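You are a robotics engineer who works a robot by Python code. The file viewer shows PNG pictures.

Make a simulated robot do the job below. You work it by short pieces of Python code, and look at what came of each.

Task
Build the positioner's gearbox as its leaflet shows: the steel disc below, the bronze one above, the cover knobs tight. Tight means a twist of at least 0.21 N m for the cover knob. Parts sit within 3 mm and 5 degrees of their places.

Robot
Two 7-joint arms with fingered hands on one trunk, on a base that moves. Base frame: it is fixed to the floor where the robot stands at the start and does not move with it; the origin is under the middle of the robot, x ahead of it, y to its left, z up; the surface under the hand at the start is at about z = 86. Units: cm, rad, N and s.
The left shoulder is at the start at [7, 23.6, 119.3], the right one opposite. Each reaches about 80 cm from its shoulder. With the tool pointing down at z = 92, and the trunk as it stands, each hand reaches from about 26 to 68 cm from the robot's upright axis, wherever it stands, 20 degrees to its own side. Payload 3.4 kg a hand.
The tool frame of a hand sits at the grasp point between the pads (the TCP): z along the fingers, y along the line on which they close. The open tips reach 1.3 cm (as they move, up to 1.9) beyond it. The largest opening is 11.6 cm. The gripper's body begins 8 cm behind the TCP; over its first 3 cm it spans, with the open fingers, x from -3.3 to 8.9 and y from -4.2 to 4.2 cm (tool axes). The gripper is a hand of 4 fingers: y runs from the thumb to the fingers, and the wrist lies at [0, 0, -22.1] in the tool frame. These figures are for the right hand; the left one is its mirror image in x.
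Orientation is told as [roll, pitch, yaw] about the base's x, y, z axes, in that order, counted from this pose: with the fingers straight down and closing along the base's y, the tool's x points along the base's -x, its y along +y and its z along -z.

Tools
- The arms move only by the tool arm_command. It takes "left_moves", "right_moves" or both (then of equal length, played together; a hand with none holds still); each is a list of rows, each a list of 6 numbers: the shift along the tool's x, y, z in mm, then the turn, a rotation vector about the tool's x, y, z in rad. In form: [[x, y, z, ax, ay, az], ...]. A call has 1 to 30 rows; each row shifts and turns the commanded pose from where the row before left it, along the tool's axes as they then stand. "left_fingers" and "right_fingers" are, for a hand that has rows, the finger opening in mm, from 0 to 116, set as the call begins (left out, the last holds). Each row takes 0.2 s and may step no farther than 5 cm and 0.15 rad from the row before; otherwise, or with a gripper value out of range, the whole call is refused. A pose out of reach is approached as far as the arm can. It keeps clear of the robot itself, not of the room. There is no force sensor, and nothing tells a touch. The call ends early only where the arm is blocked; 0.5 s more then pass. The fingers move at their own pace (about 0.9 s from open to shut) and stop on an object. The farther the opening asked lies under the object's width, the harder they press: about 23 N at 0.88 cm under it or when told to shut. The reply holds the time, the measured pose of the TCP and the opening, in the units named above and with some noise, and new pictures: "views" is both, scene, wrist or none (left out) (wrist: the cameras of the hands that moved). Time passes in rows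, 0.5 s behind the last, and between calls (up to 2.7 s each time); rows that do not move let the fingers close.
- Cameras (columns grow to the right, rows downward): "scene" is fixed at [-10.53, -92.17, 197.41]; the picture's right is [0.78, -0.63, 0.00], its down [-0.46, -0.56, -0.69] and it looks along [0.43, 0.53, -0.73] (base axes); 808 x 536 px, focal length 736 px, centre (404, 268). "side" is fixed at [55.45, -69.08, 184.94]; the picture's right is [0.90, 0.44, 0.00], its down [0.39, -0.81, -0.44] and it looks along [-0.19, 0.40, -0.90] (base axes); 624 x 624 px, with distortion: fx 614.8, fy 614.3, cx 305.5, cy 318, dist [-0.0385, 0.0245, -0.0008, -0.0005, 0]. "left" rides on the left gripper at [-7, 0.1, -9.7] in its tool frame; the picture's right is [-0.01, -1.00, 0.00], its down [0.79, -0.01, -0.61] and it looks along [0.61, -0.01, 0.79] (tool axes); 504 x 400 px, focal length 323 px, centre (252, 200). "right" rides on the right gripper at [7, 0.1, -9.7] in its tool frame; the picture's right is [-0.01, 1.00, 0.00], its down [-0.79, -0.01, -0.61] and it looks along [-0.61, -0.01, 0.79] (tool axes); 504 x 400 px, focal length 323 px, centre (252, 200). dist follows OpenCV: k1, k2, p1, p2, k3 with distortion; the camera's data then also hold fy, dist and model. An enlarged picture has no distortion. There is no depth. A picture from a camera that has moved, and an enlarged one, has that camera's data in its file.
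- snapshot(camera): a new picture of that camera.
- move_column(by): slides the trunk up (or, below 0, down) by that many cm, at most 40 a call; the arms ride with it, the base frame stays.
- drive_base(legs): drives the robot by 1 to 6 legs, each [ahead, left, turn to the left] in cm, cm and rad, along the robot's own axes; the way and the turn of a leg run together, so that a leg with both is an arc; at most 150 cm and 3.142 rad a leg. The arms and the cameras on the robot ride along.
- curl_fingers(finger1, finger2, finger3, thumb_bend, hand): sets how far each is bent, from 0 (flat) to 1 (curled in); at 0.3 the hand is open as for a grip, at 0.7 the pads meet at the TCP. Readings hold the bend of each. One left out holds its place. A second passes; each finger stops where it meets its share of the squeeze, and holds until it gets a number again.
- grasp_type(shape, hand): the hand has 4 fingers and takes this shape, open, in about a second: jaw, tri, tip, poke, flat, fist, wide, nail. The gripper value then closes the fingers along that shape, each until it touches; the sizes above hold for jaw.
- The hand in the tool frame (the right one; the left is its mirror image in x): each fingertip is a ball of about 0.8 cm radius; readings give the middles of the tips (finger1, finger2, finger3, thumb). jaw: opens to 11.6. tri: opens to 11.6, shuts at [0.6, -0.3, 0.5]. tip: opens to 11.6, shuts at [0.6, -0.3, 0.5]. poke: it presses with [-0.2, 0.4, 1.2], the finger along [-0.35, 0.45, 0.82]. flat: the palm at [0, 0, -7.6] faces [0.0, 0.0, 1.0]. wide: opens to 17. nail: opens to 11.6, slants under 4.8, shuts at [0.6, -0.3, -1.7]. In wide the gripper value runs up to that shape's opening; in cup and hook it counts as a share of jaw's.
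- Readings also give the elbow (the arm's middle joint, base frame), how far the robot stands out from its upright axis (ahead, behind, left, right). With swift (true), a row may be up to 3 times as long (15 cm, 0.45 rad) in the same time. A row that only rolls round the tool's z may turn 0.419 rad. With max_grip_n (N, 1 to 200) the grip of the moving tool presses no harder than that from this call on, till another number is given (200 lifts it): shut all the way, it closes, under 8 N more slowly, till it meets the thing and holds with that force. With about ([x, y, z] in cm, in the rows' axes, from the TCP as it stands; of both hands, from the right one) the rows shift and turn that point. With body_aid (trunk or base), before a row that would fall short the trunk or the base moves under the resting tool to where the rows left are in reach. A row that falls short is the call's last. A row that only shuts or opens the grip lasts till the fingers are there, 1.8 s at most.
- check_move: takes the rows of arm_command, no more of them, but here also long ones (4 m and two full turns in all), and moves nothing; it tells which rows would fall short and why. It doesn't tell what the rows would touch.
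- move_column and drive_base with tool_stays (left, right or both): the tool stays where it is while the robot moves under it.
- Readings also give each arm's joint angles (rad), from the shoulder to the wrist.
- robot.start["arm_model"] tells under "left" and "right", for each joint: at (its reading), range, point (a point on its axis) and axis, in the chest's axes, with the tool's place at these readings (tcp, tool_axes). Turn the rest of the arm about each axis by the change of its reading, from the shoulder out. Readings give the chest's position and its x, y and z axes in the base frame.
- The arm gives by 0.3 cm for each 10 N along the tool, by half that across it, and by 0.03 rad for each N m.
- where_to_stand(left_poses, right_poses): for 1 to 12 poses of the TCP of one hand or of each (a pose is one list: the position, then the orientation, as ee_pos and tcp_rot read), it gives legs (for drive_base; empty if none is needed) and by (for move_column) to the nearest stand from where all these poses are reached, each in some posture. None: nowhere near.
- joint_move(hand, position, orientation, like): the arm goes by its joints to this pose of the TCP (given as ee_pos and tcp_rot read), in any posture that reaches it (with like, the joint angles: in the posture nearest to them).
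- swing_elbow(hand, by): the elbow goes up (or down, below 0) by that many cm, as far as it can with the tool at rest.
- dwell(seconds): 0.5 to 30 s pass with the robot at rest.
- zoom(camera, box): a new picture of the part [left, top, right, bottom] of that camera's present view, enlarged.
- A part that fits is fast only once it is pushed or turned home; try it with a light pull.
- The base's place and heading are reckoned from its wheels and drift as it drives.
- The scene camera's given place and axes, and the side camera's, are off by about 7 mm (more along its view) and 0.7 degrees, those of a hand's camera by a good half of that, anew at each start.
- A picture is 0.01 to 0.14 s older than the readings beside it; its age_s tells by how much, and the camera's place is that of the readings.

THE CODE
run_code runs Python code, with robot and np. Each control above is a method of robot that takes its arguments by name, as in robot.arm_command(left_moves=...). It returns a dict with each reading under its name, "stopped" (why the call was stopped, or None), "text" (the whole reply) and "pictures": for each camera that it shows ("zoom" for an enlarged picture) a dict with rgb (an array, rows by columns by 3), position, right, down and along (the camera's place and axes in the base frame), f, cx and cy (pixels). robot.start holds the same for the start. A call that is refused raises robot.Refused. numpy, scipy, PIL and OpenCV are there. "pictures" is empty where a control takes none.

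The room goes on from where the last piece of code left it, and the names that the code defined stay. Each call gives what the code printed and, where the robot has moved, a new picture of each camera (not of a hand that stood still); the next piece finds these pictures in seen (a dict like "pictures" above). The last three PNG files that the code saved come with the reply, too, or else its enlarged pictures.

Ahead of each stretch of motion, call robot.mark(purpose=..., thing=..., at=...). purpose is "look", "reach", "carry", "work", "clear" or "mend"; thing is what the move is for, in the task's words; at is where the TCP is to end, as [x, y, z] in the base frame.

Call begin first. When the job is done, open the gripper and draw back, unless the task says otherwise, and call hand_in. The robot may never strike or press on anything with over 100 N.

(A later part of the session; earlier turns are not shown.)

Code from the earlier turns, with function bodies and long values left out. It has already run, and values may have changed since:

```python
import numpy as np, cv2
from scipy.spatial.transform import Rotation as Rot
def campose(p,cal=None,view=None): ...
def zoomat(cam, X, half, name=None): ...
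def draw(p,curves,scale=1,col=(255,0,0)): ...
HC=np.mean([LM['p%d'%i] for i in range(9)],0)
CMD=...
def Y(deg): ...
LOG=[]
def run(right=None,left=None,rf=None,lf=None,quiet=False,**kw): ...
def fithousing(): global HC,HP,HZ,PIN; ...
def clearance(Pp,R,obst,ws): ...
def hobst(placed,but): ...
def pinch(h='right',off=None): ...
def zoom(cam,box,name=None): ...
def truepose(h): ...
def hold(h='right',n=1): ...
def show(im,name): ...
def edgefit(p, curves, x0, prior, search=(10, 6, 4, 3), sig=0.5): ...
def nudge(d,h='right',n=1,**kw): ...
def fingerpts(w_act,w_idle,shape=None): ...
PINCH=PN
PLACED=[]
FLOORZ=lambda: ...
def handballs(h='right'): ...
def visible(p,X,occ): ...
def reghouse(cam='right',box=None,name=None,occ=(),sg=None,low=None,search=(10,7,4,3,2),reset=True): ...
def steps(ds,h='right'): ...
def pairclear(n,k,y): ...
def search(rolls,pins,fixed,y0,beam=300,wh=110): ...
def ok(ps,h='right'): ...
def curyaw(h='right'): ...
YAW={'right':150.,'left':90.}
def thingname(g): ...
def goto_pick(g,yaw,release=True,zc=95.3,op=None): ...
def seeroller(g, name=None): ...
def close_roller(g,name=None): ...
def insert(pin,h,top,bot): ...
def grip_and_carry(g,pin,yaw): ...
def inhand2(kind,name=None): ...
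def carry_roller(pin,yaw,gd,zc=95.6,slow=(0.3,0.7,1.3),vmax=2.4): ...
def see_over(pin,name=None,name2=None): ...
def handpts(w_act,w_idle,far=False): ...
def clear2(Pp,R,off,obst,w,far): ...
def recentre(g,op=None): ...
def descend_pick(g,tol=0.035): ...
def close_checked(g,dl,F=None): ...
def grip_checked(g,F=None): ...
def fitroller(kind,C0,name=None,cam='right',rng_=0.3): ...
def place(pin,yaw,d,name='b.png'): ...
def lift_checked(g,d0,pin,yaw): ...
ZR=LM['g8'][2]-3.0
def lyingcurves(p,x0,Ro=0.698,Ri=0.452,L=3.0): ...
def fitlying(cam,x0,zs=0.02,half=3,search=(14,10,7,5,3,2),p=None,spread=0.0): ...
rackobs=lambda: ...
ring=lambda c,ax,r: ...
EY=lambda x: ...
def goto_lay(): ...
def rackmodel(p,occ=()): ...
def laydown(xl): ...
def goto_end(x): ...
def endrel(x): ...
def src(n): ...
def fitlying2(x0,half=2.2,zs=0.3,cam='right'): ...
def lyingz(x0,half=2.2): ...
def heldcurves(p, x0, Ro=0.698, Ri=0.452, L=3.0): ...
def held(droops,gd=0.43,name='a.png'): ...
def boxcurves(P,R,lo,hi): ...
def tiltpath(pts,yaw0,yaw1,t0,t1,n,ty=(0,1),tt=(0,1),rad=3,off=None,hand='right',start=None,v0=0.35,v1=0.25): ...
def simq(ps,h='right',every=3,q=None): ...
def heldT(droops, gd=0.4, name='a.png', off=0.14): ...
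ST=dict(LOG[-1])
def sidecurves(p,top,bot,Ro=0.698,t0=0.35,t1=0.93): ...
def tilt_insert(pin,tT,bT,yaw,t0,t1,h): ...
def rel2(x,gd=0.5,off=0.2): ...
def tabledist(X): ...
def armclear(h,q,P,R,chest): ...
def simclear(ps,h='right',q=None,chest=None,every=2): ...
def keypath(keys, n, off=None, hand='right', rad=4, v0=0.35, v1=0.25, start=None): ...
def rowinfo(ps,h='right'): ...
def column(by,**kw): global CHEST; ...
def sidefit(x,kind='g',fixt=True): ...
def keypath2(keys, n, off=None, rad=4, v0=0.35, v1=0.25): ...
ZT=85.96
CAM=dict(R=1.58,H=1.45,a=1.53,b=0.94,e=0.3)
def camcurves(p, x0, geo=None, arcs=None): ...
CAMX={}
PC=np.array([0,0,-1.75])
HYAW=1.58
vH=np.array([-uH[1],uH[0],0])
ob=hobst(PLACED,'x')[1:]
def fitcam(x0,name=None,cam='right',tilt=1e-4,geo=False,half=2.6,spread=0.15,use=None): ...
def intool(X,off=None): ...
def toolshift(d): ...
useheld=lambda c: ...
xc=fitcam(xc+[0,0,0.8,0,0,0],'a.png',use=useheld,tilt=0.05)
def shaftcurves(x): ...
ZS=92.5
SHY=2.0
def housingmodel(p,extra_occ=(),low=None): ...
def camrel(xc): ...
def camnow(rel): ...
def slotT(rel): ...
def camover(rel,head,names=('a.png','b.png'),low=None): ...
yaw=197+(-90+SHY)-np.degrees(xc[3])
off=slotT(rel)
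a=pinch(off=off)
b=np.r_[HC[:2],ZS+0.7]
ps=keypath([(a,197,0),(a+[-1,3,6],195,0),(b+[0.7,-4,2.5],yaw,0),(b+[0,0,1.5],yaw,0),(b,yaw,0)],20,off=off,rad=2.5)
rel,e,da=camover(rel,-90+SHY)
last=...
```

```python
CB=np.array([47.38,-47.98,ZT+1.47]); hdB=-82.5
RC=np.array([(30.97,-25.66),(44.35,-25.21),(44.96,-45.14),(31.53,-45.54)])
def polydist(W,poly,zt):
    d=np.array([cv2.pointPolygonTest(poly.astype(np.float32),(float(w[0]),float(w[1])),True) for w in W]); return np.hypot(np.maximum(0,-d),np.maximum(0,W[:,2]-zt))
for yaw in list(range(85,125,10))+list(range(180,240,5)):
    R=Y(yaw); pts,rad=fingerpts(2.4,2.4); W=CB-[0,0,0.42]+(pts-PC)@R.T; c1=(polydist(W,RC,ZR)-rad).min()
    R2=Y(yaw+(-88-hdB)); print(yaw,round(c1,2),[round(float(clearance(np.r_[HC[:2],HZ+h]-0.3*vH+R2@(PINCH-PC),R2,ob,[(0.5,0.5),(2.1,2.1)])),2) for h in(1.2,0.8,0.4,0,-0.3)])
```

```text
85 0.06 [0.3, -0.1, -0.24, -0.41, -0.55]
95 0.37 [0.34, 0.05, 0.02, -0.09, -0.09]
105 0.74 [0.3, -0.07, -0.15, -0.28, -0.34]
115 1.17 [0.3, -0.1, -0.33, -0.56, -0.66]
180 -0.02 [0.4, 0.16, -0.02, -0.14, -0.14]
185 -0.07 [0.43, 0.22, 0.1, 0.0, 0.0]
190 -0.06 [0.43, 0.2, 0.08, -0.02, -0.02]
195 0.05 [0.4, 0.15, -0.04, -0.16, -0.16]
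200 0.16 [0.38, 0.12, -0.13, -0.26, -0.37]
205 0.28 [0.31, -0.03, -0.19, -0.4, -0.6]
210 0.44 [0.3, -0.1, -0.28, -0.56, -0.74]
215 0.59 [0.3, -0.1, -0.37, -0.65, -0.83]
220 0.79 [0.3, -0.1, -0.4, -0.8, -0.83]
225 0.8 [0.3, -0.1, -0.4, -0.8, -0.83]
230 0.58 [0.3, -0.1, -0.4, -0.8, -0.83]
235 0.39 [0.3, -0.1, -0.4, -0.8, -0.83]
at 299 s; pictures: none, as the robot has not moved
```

```python
a=pinch(off=PC); y0=YAW['right']
ps=keypath([(a,y0,0),(a+[0.5,-3,2],y0+2,0),(CB+[-0.5,4,6.5],210,0),(CB+[0,0,3.5],212,0),(CB+[0,0,1.6],212,0)],16,off=PC,rad=2.5); rowinfo(ps); ok(ps)
robot.mark(purpose='mend',thing='first cam',at=(CB+[0,0,-2.15]).tolist())
run(ps,rf=25); YAW['right']=212
xc=fitcam(np.r_[CB,np.radians(hdB),0,0],'a.png')
aim=np.array([0.06,0,-0.42]); dd=toolshift(intool(xc[:3])-aim)
run(steps([dd*[1,1,0.3],dd*[1,1,0.62],dd*[1,1,0.87],dd]))
xc=fitcam(xc,'b.png',use=lambda c:[c[0],c[2][5:15],c[1][6:18]]+c[3:])
```

```text
max step 32.0 max turn 0.041 n 16
right t 302.9 pos [ 47.37 -47.96  87.51] rpy [-0.002, 0.003, -2.585] err [-0.01  0.02  0.23] [ 0.003 -0.001 -0.002] w 2.51 stop None
   tips [[1.96, 2.11, -1.75], [-1.96, 2.06, -1.71], [-1.93, -2.09, -1.77], [1.85, -2.06, -1.76]] q [1.117, 1.08, -1.651, 1.127, -1.559, 1.04, -2.075] chest [0.35, -0.15, 131.93]
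right cam [ 47.378 -47.995  87.477] head -82.3 tilt [-0.  0.] [] in tool [-0.012  0.035  1.783] fit 0.4 0.81
right t 304.1 pos [ 47.44 -47.98  85.34] rpy [-0.002, 0.003, -2.585] err [0.1  0.07 0.26] [ 0.003 -0.001 -0.002] w 2.51 stop None
   tips [[1.96, 2.11, -1.75], [-1.96, 2.06, -1.71], [-1.93, -2.09, -1.77], [1.85, -2.06, -1.76]] q [1.073, 1.028, -1.651, 1.047, -1.539, 1.0, -2.108] chest [0.35, -0.15, 131.93]
right cam [ 47.425 -47.991  87.456] head -82.3 tilt [-0.  0.] [] in tool [-0.013 -0.002 -0.366] fit 0.31 0.83
at 304 s; pictures: scene, right, side, a.png, b.png
```

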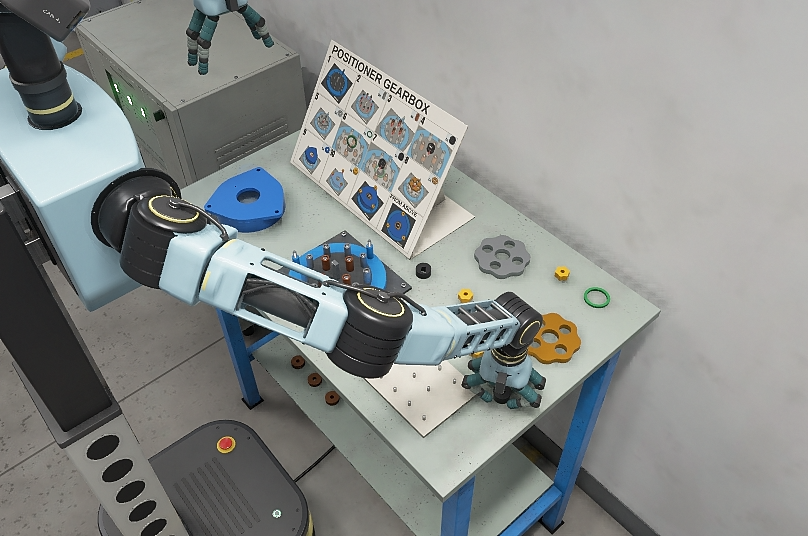

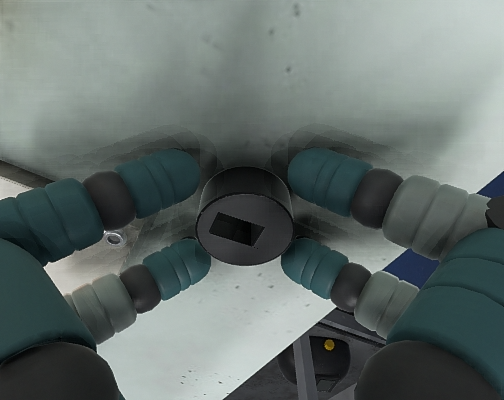

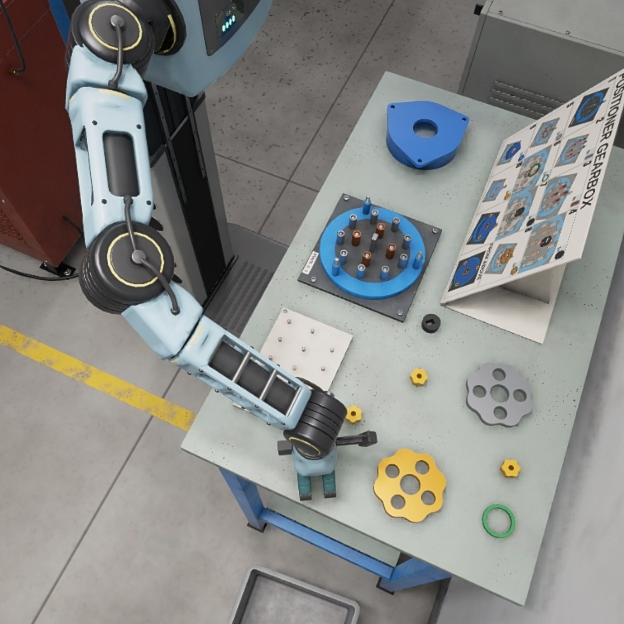

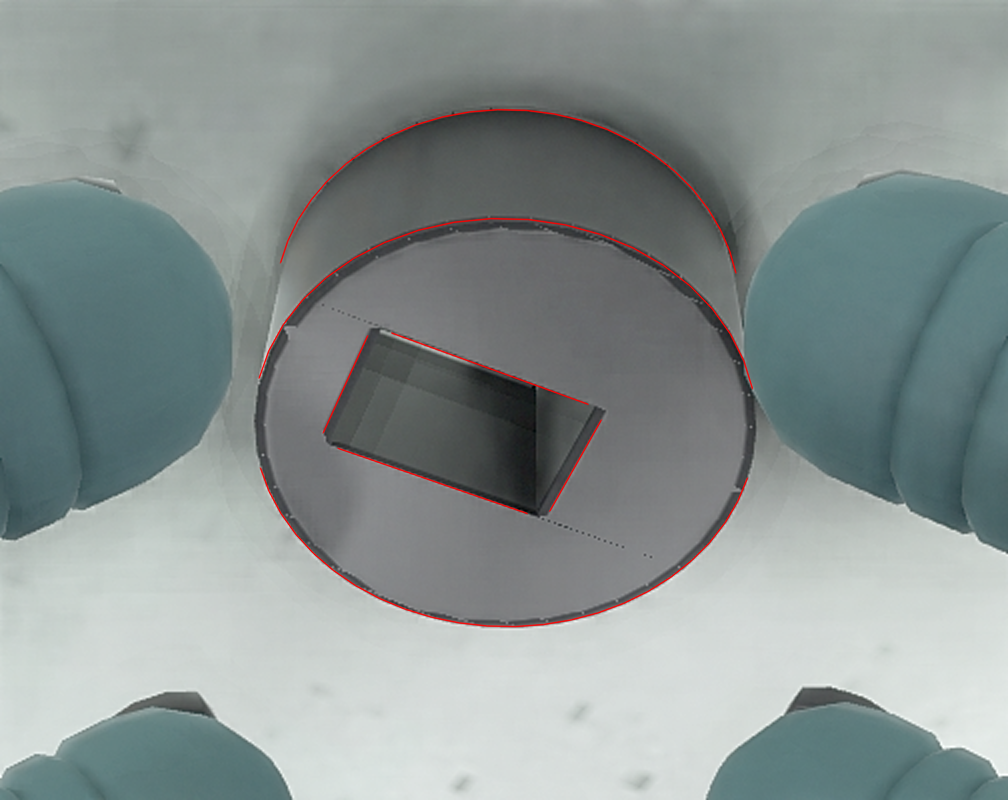

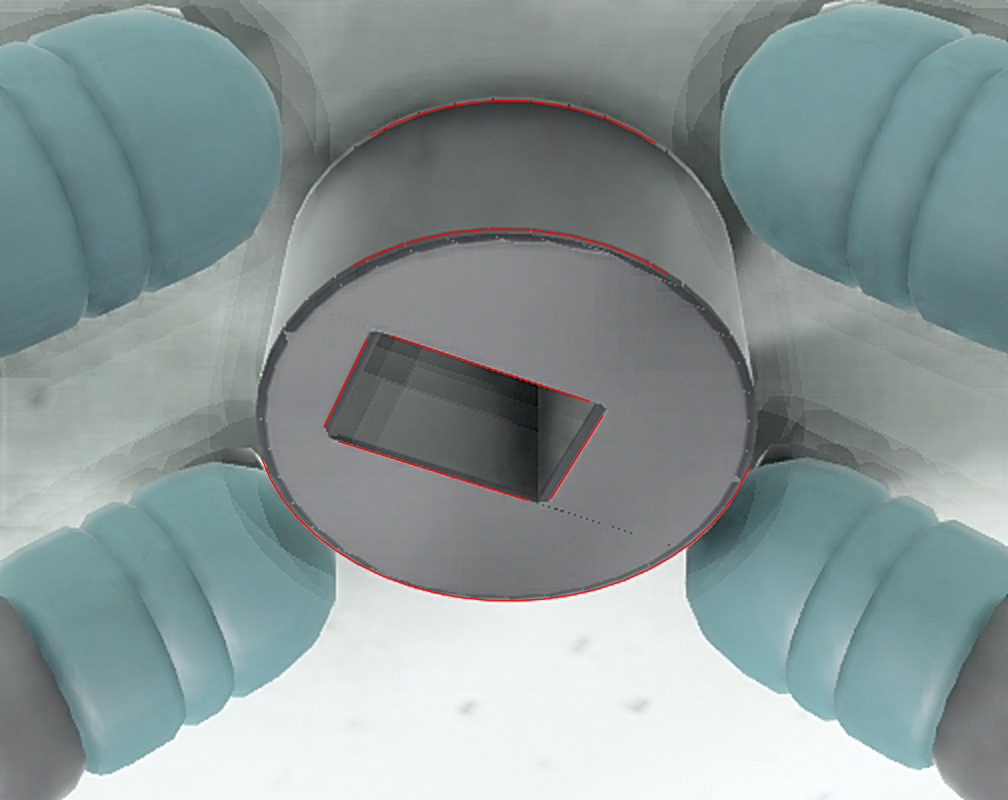

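```python
nudge([0,0,-0.06],quiet=True,rf=0,max_grip_n=200); run(hold(n=4)); print(ST['right_bend'])
xc=fitcam(xc,'a.png',use=useheld,tilt=0.05)
```

```text
right t 306.4 pos [ 47.54 -47.83  85.27] rpy [-0.002, 0.003, -2.585] err [0.2  0.22 0.25] [ 0.003 -0.001 -0.002] w 0.75 stop None
   tips [[1.87, 0.98, -1.9], [-1.9, 1.07, -1.86], [-1.85, -1.12, -1.74], [1.94, -0.99, -1.92]] q [1.07, 1.026, -1.651, 1.044, -1.539, 0.998, -2.108] chest [0.37, -0.16, 131.93]
[0.74, 0.74, 0.74, 0.48]
right cam [ 47.562 -47.803  87.621] head -80.6 tilt [ 0.001 -0.006] [] in tool [ 0.038 -0.016 -0.601] fit 0.15 0.83
at 306 s; pictures: scene, right, side, a.png
```

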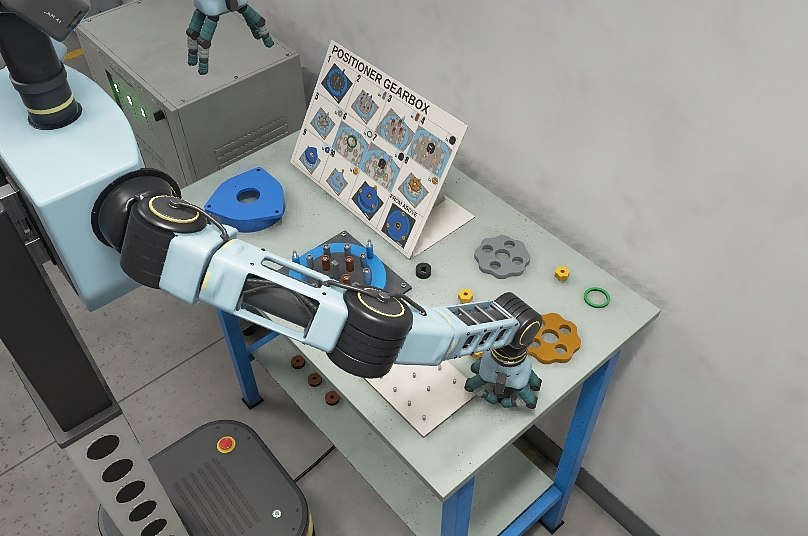

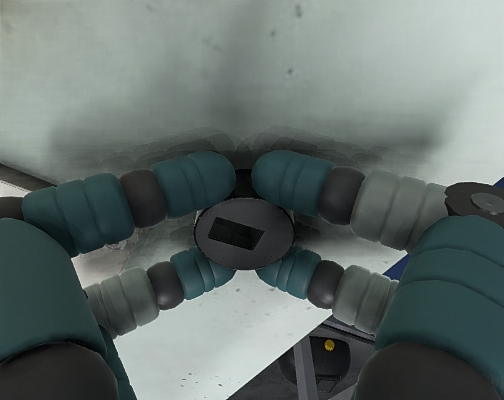

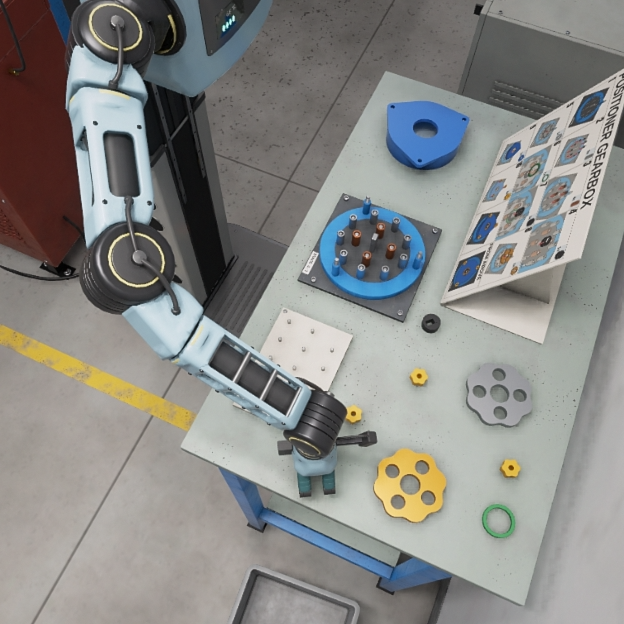

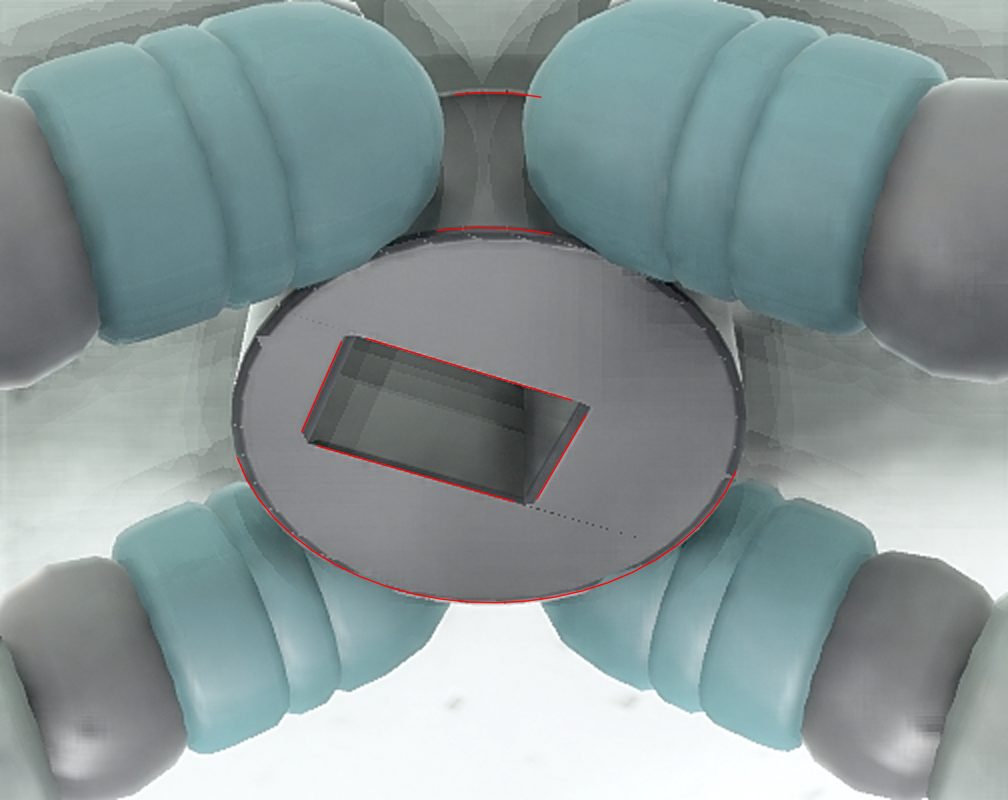

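```python
robot.mark(purpose='carry',thing='first cam',at=[HC[0],HC[1]-0.3,HZ-0.6])
rel=camrel(xc)
run(steps([[0,0,0.2],[0,0,0.5],[0,0.3,0.8],[0,1.5,0.9],[0,3.2,0.9],[0,4.2,0.9]]))
xc=fitcam(camnow(rel),'a.png',use=useheld,tilt=0.05); print(ST['right_bend'])
```

```text
right t 308.2 pos [ 47.44 -43.66  86.15] rpy [0.0, 0.003, -2.585] err [0.1  0.19 0.23] [ 0.002 -0.003 -0.002] w 0.72 stop None
   tips [[1.87, 0.98, -1.9], [-1.9, 1.07, -1.86], [-1.85, -1.12, -1.74], [1.94, -0.99, -1.92]] q [1.101, 1.047, -1.667, 1.216, -1.628, 1.016, -1.929] chest [0.37, -0.15, 131.93]
right cam [ 47.46  -43.639  88.496] head -80.5 tilt [ 0.    -0.006] [] in tool [ 0.034 -0.009 -0.596] fit 0.21 0.83
[0.74, 0.74, 0.74, 0.48]
at 308 s; pictures: scene, right, side, a.png
```

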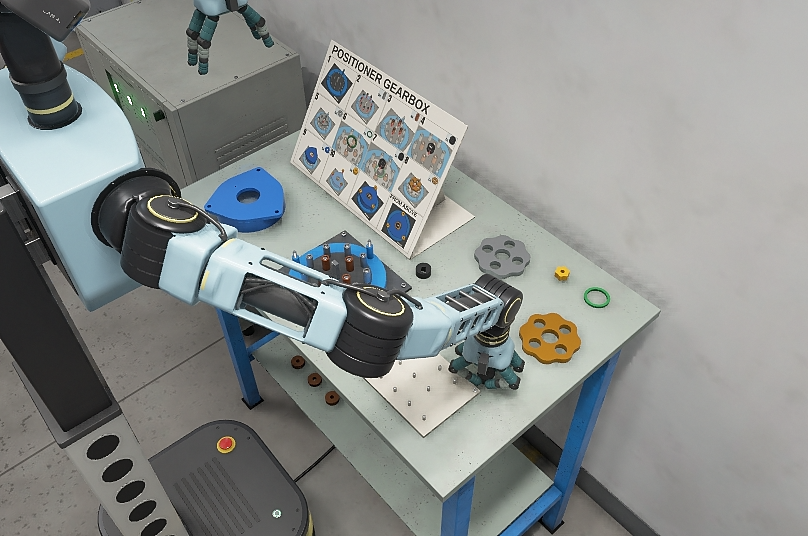

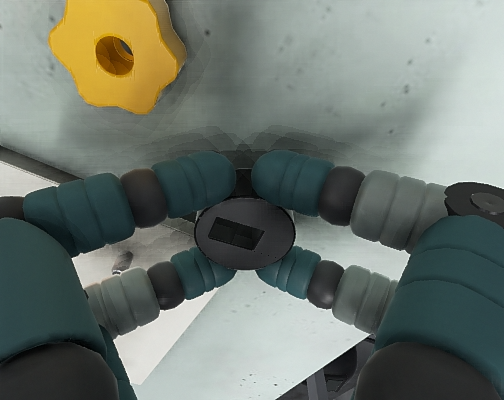

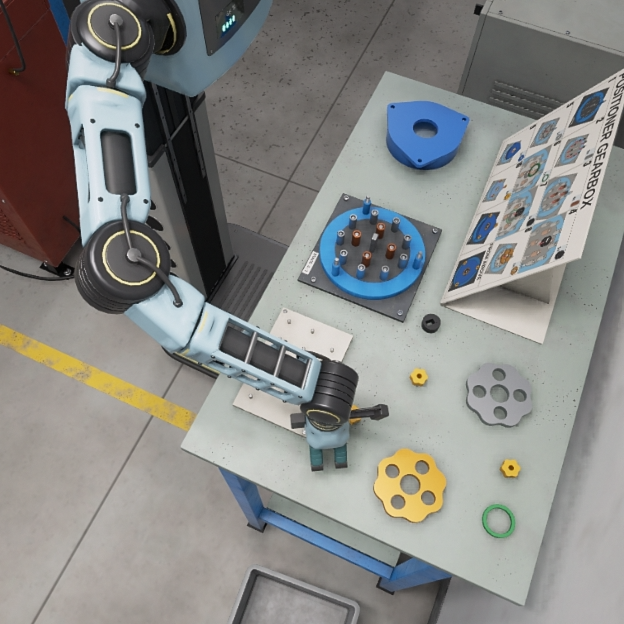

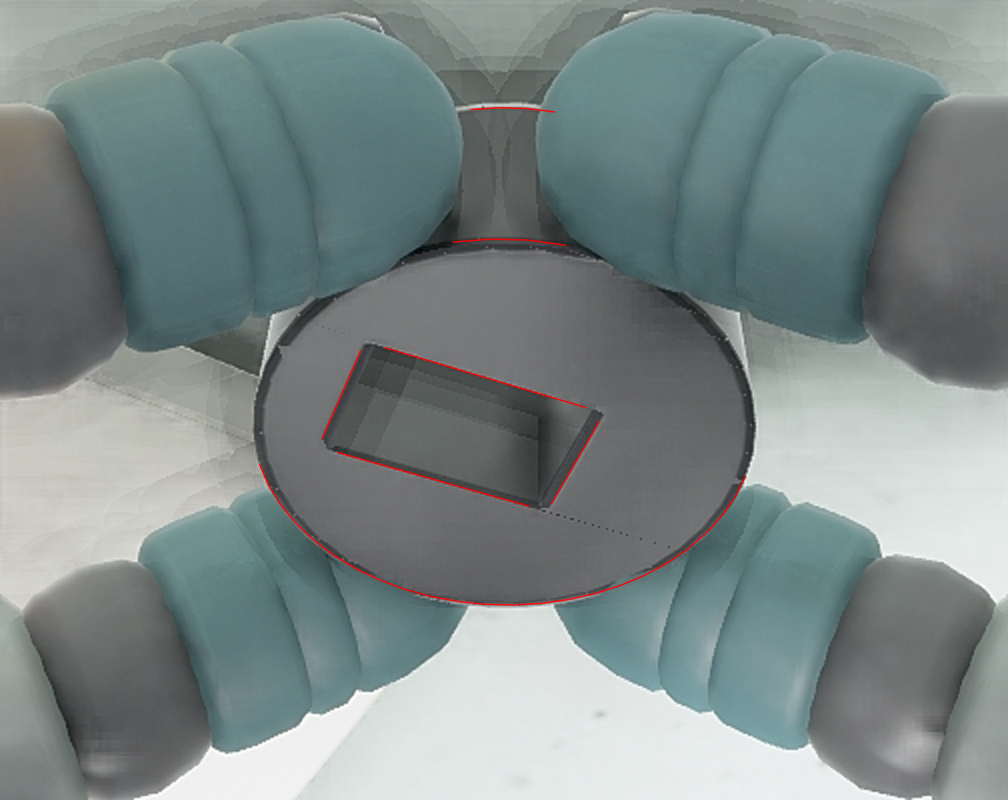

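```python
rel=camrel(xc); off=slotT(rel); a=pinch(off=off); yaw=212+(-90+SHY)-np.degrees(xc[3])
ps=keypath([(a,212,0),(a+[0,1.5,1.6],212,0),([46,-24.5,89.2],yaw,0)],11,off=off,rad=1.2,v0=0.2,v1=0.4); rowinfo(ps)
run(ps); YAW['right']=yaw
xc=fitcam(camnow(rel),'a.png',use=useheld,tilt=0.05); print(ST['right_bend'])
```

```text
max step 21.0 max turn 0.016 n 11
right t 310.9 pos [ 46.12 -24.7   88.46] rpy [0.001, 0.003, -2.717] err [0.14 0.11 0.16] [ 0.    -0.003 -0.003] w 0.7 stop None
   tips [[1.87, 0.98, -1.9], [-1.9, 1.07, -1.86], [-1.85, -1.12, -1.74], [1.94, -0.99, -1.92]] q [1.185, 0.873, -1.717, 1.613, -1.862, 1.145, -1.175] chest [0.39, -0.06, 131.8]
right cam [ 46.151 -24.677  90.806] head -88.0 tilt [ 0.003 -0.009] [] in tool [ 0.043 -0.008 -0.596] fit 0.18 0.84
[0.74, 0.74, 0.74, 0.49]
at 311 s; pictures: scene, right, side, a.png
```

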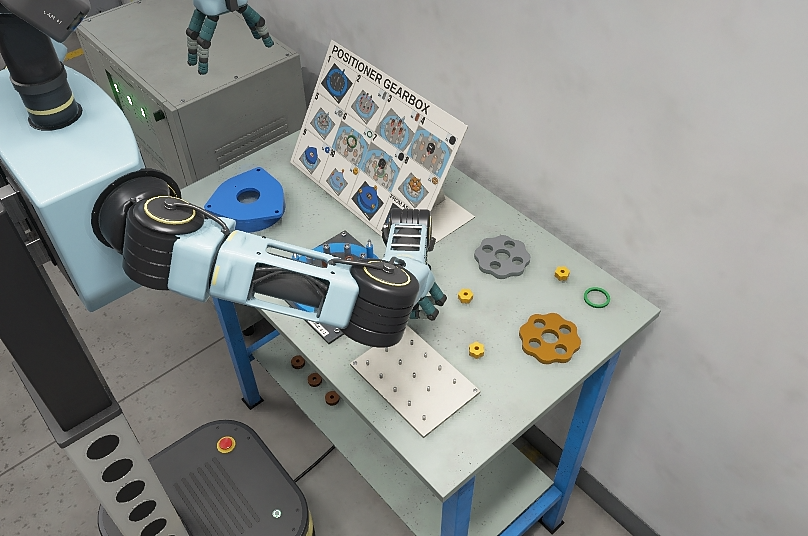

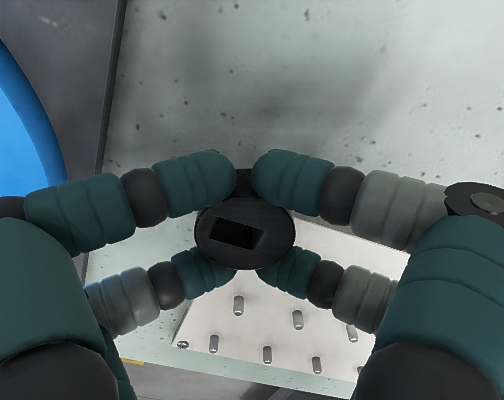

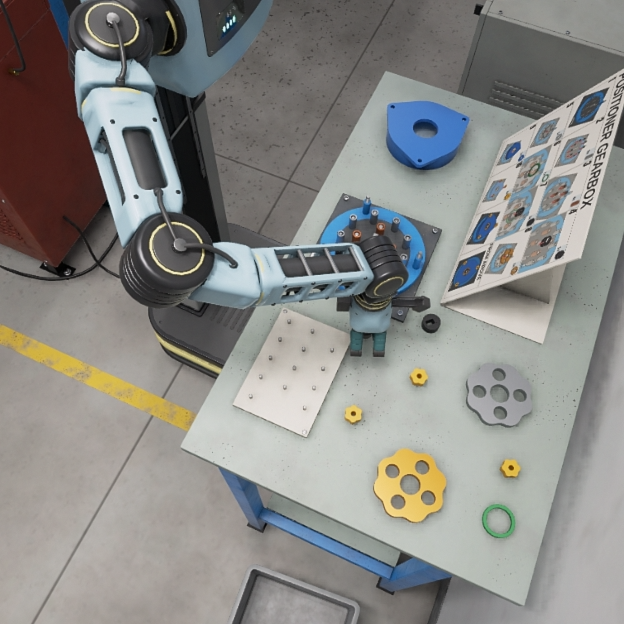

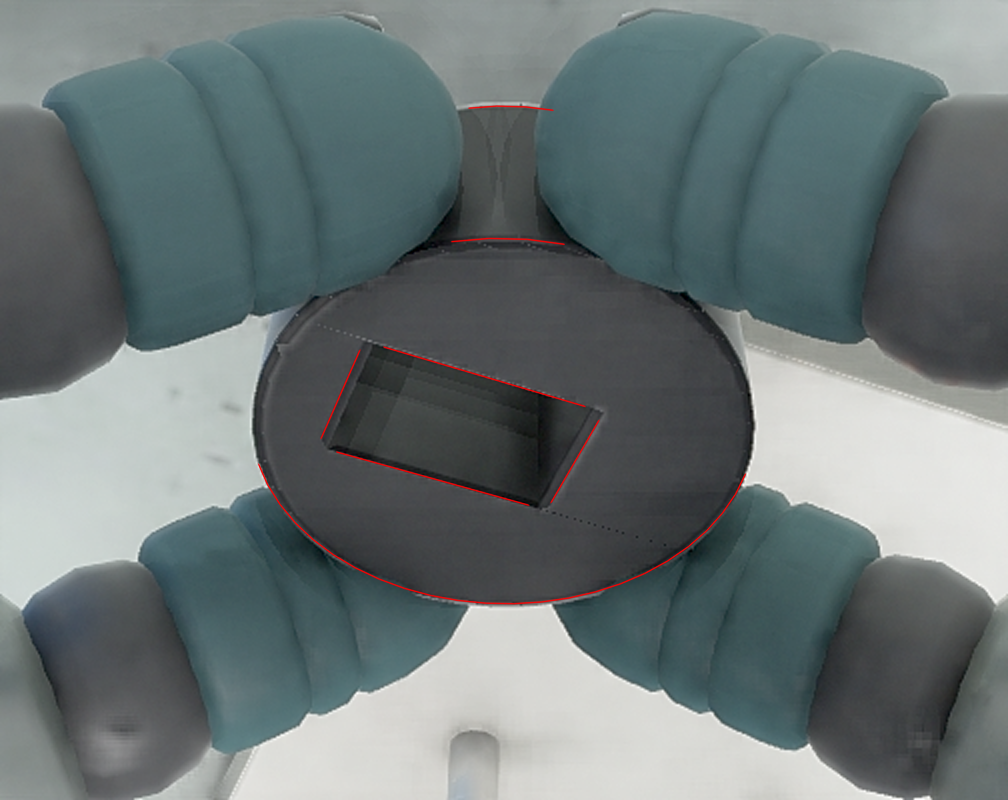

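```python
rel=camrel(xc); off=slotT(rel); a=pinch(off=off); b=np.r_[HC[:2],ZS+0.45]-[0.15,0.1,0.15]
ps=keypath([(a,yaw,0),(a+[-0.7,2,4.8],yaw,0),(b+[0.5,-1.5,1.8],yaw,0),(b+[0,0,0.9],yaw,0),(b,yaw,0)],13,off=off,rad=1.8,v0=0.2,v1=0.15); rowinfo(ps)
print([round(float(clearance(P+R@PINCH,R,hobst(PLACED,'x')[1:],[(0.5,0.5)])),1) for P,R in ps])
run(ps)
rel,e,da=camover(rel,-90+SHY)
```

```text
max step 20.0 max turn 0.0 n 13
[4.5, 4.6, 5.3, 5.2, 4.7, 4.1, 3.4, 3.3, 3.3, 3.3, 2.9, 2.1, 1.7]
right t 314.7 pos [40.7  -8.63 92.06] rpy [0.001, 0.001, -2.717] err [0.2  0.1  0.16] [-0.    -0.001 -0.003] w 0.67 stop None
   tips [[1.87, 0.98, -1.9], [-1.9, 1.07, -1.86], [-1.86, -1.09, -1.92], [1.94, -0.99, -1.92]] q [1.215, 0.569, -1.717, 1.792, -1.953, 1.316, -0.7] chest [0.48, -0.03, 131.97]
right cam [40.742 -8.598 94.406] head -87.7 tilt [-0.004 -0.006] [] in tool [ 0.053 -0.011 -0.596] fit 0.16 0.81
housing reg right [ 0.03  -0.044 -0.002 -0.002 -0.001 -0.005] n 207 med 0.57 inl 0.59
shaft - slot mouth [-0.077  0.013 -0.447] turn -0.5 tilt [-0.002 -0.002]
at 315 s; pictures: scene, right, side, a.png, b.png
```

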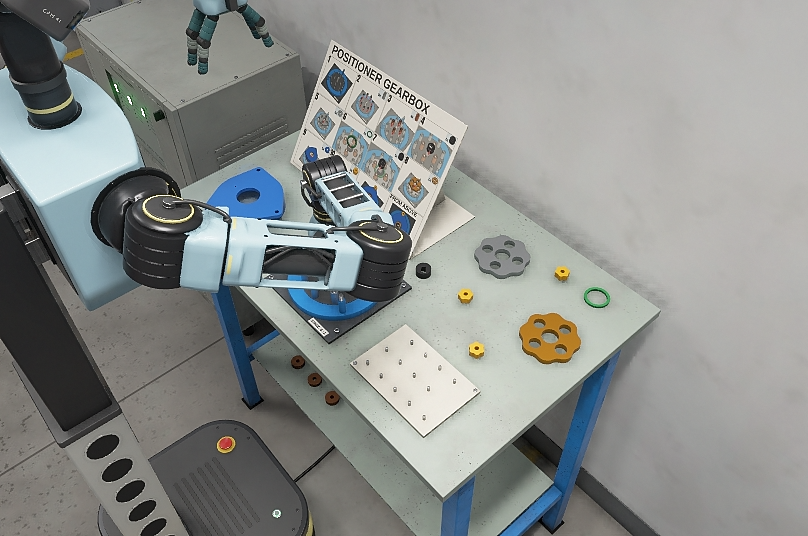

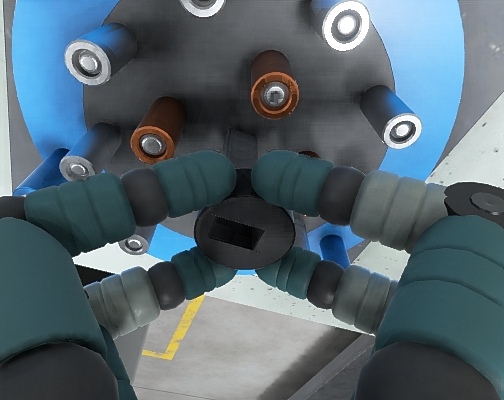

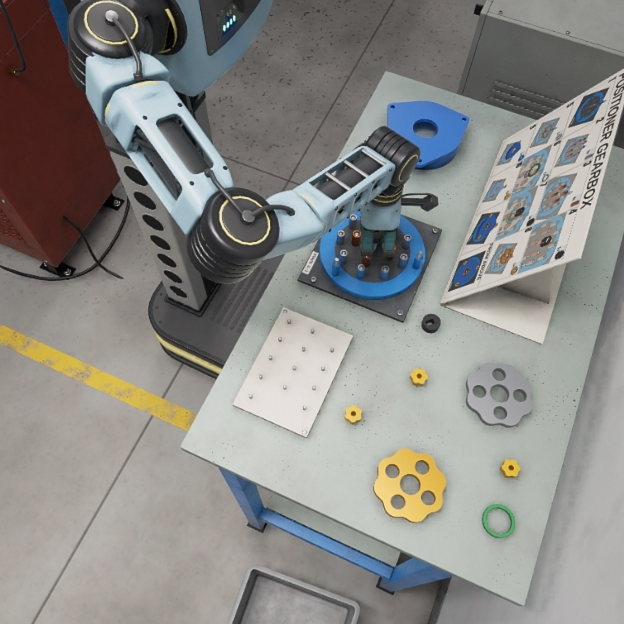

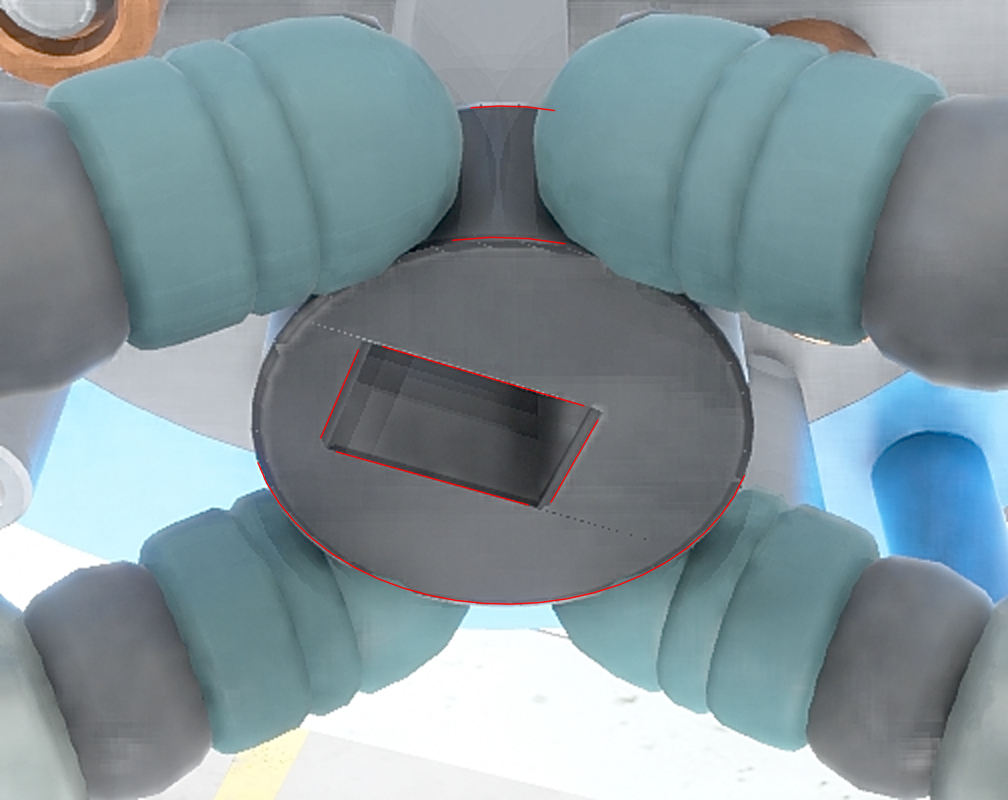

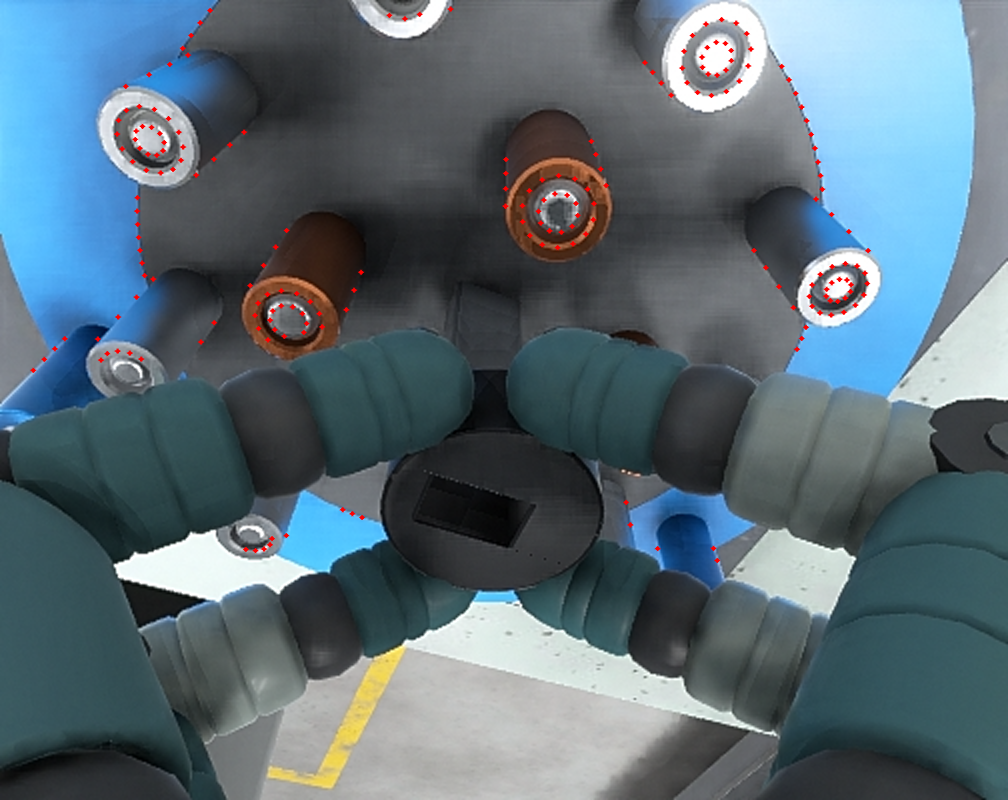

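```python
run(steps([[-0.06,0.01,-0.15],[-0.06,0.01,-0.3]]))
rel,e,da=camover(rel,-90+SHY,(None,None))
if np.abs(e[:2]).max()<0.075:
    c=e*[0.6,0.6,0]; run(steps([c+[0,0,-0.15],c+[0,0,-0.35],c+[0,0,-0.6]]))
    rel,e,da=camover(rel,-90+SHY)
```

```text
right t 315.4 pos [40.46 -8.63 91.8 ] rpy [0.001, 0.001, -2.717] err [0.02 0.09 0.2 ] [-0.    -0.001 -0.003] w 0.67 stop None
   tips [[1.87, 0.98, -1.9], [-1.9, 1.07, -1.86], [-1.86, -1.09, -1.92], [1.85, -1.06, -1.81]] q [1.208, 0.565, -1.721, 1.787, -1.958, 1.311, -0.7] chest [0.48, -0.04, 131.97]
right cam [40.502 -8.598 94.146] head -87.8 tilt [-0.004 -0.007] [] in tool [ 0.053 -0.011 -0.596] fit 0.13 0.8
housing reg right [ 0.084 -0.196 -0.062 -0.001  0.    -0.005] n 209 med 0.6 inl 0.59
shaft - slot mouth [-0.016  0.007 -0.136] turn -0.4 tilt [-0.002 -0.005]
right t 316.3 pos [40.65 -8.56 91.22] rpy [0.001, 0.001, -2.717] err [0.22 0.16 0.22] [-0.    -0.001 -0.003] w 0.67 stop None
   tips [[1.87, 0.98, -1.9], [-1.9, 1.07, -1.86], [-1.86, -1.09, -1.92], [1.86, -0.98, -1.82]] q [1.199, 0.56, -1.726, 1.775, -1.965, 1.302, -0.702] chest [0.44, 0.02, 131.93]
right cam [40.693 -8.532 93.565] head -87.8 tilt [-0.002 -0.007] [] in tool [ 0.052 -0.007 -0.595] fit 0.13 0.81
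housing reg right [ 0.055 -0.1   -0.014 -0.003 -0.    -0.004] n 208 med 0.53 inl 0.6
shaft - slot mouth [-0.079 -0.046  0.41 ] turn -0.4 tilt [-0.001 -0.003]
at 316 s; pictures: scene, right, side, a.png, b.png
```

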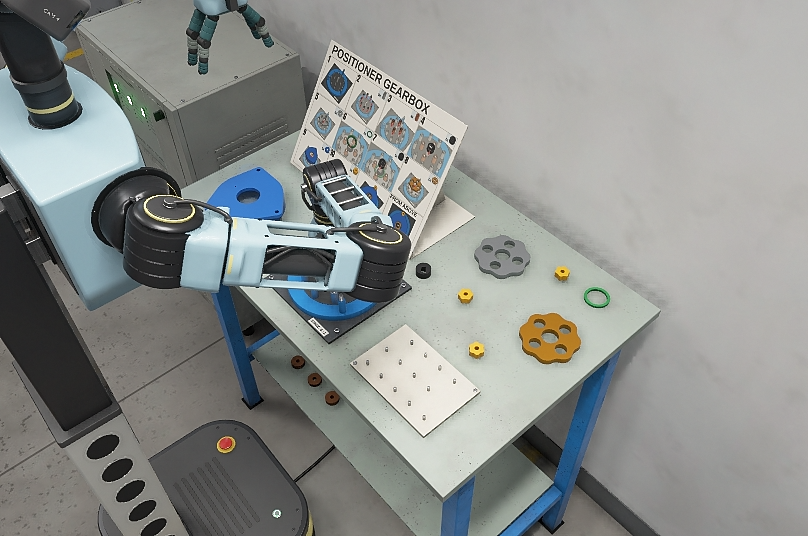

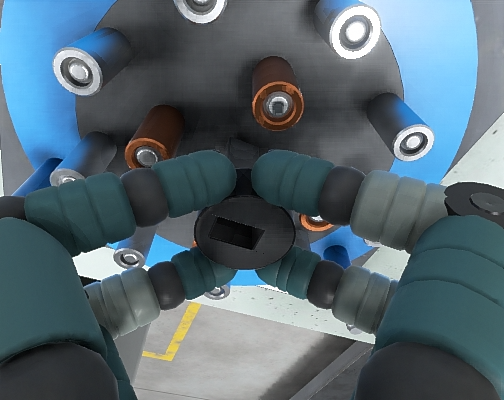

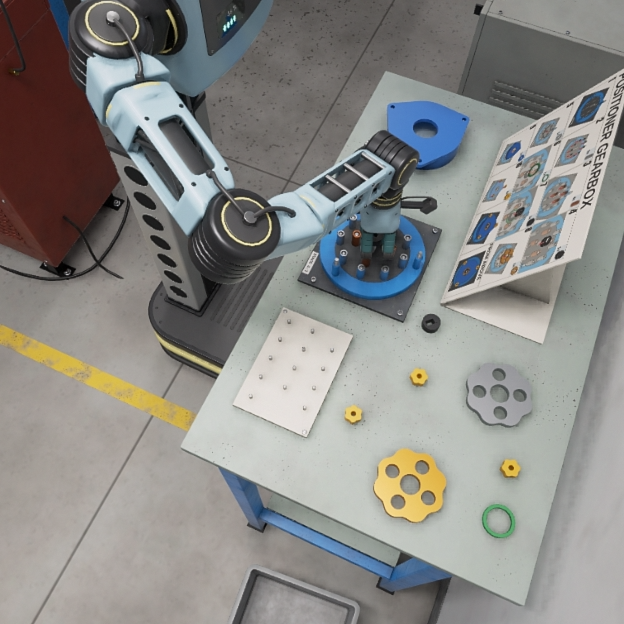

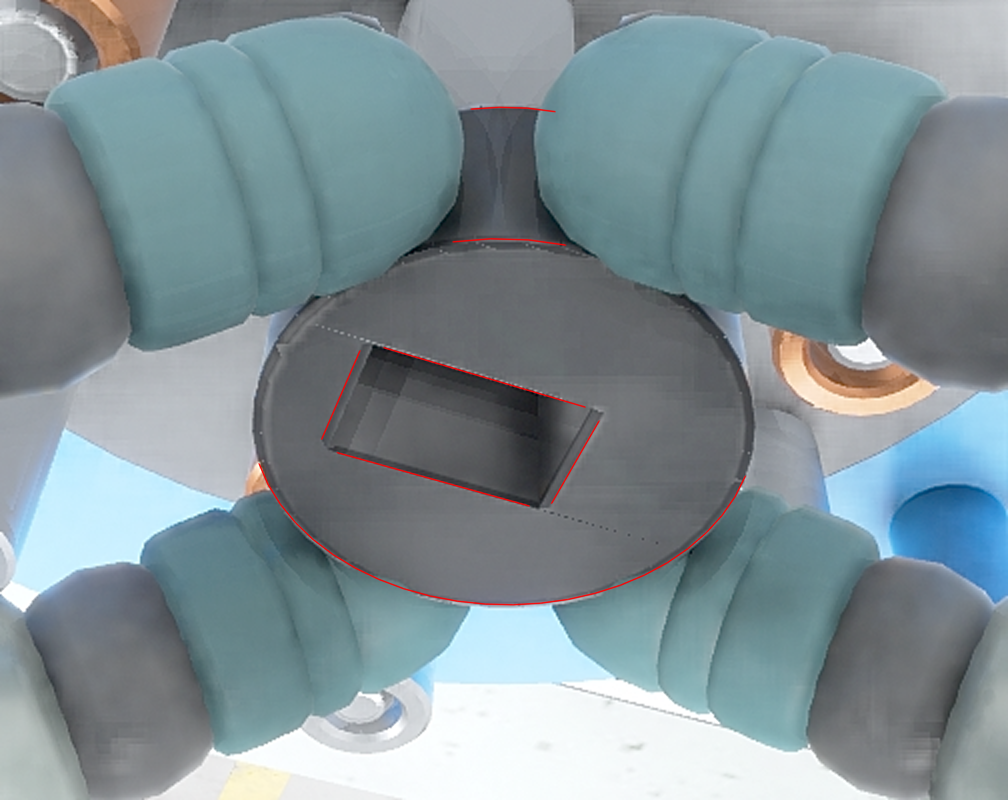

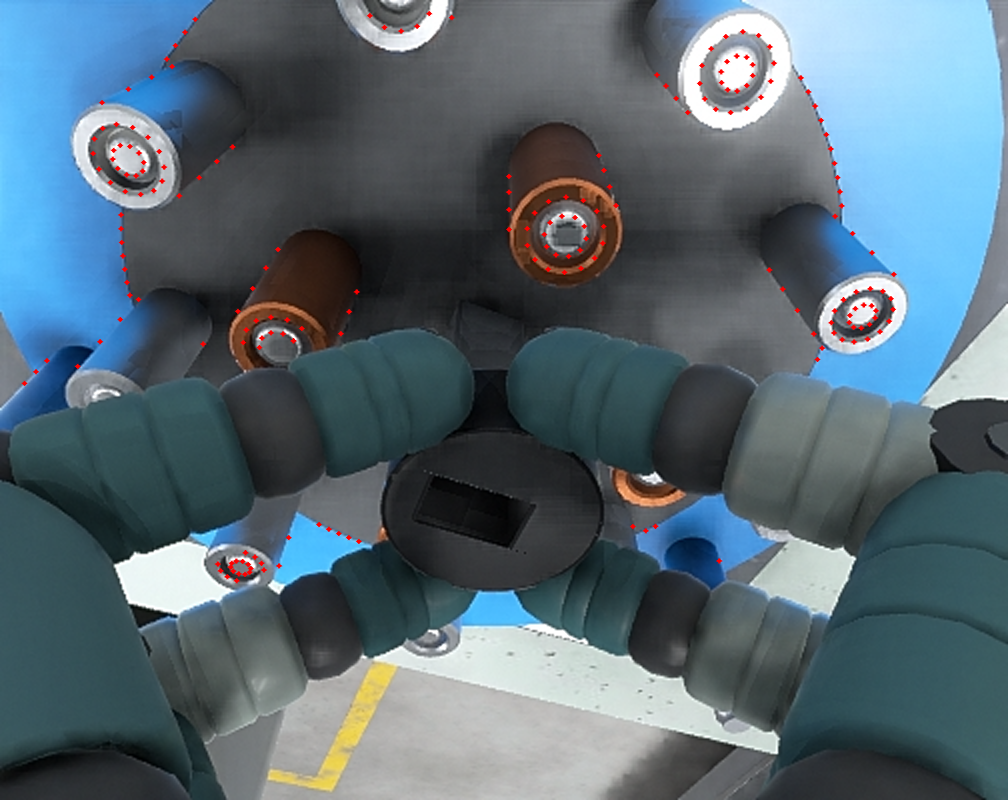

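```python
run(steps([[-0.02,0,-0.3],[-0.02,0,-0.6],[-0.02,0,-0.78]]))
x=fitcam(camnow(rel),None,use=useheld,tilt=0.05,spread=0)
P,R=truepose('right'); print(P+R@PC,[round(float(clearance(P+R@PINCH,R,hobst(PLACED,'x')[1:],[(w,w)])),2) for w in(0.5,1.5,2.0)])
assert abs(intool(x[:3])[2]+0.6)<0.08
robot.mark(purpose='clear',thing='first cam',at=(CMD['right'][0]+[0,0,4]).tolist())
run(hold(n=2),rf=20)
zoom('right',[100,40,400,278],'a.png')
```

```text
right t 317.2 pos [40.8  -8.68 90.51] rpy [0.001, 0.001, -2.717] err [0.39 0.04 0.29] [-0.    -0.001 -0.003] w 0.67 stop None
   tips [[1.87, 0.98, -1.9], [-1.9, 1.07, -1.86], [-1.86, -1.09, -1.92], [1.86, -0.98, -1.82]] q [1.187, 0.555, -1.733, 1.758, -1.977, 1.285, -0.707] chest [0.45, 0.03, 131.93]
right cam [40.853 -8.683 92.86 ] head -90.4 tilt [0.04  0.008] [] in tool [ 0.049  0.025 -0.6  ] fit 0.35 0.75
[40.7985 -8.6798 92.26  ] [0.33, 0.31, 0.29]
right t 318.8 pos [40.51 -8.61 90.46] rpy [0.001, -0.001, -2.716] err [0.1  0.11 0.24] [-0.001  0.    -0.002] w 2.06 stop None
   tips [[1.86, 1.82, -1.67], [-1.92, 1.84, -1.74], [-1.93, -2.06, -1.7], [1.84, -1.83, -1.79]] q [1.187, 0.557, -1.733, 1.759, -1.976, 1.286, -0.709] chest [0.36, 0.12, 131.96]
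at 319 s; pictures: scene, right, side, a.png
```

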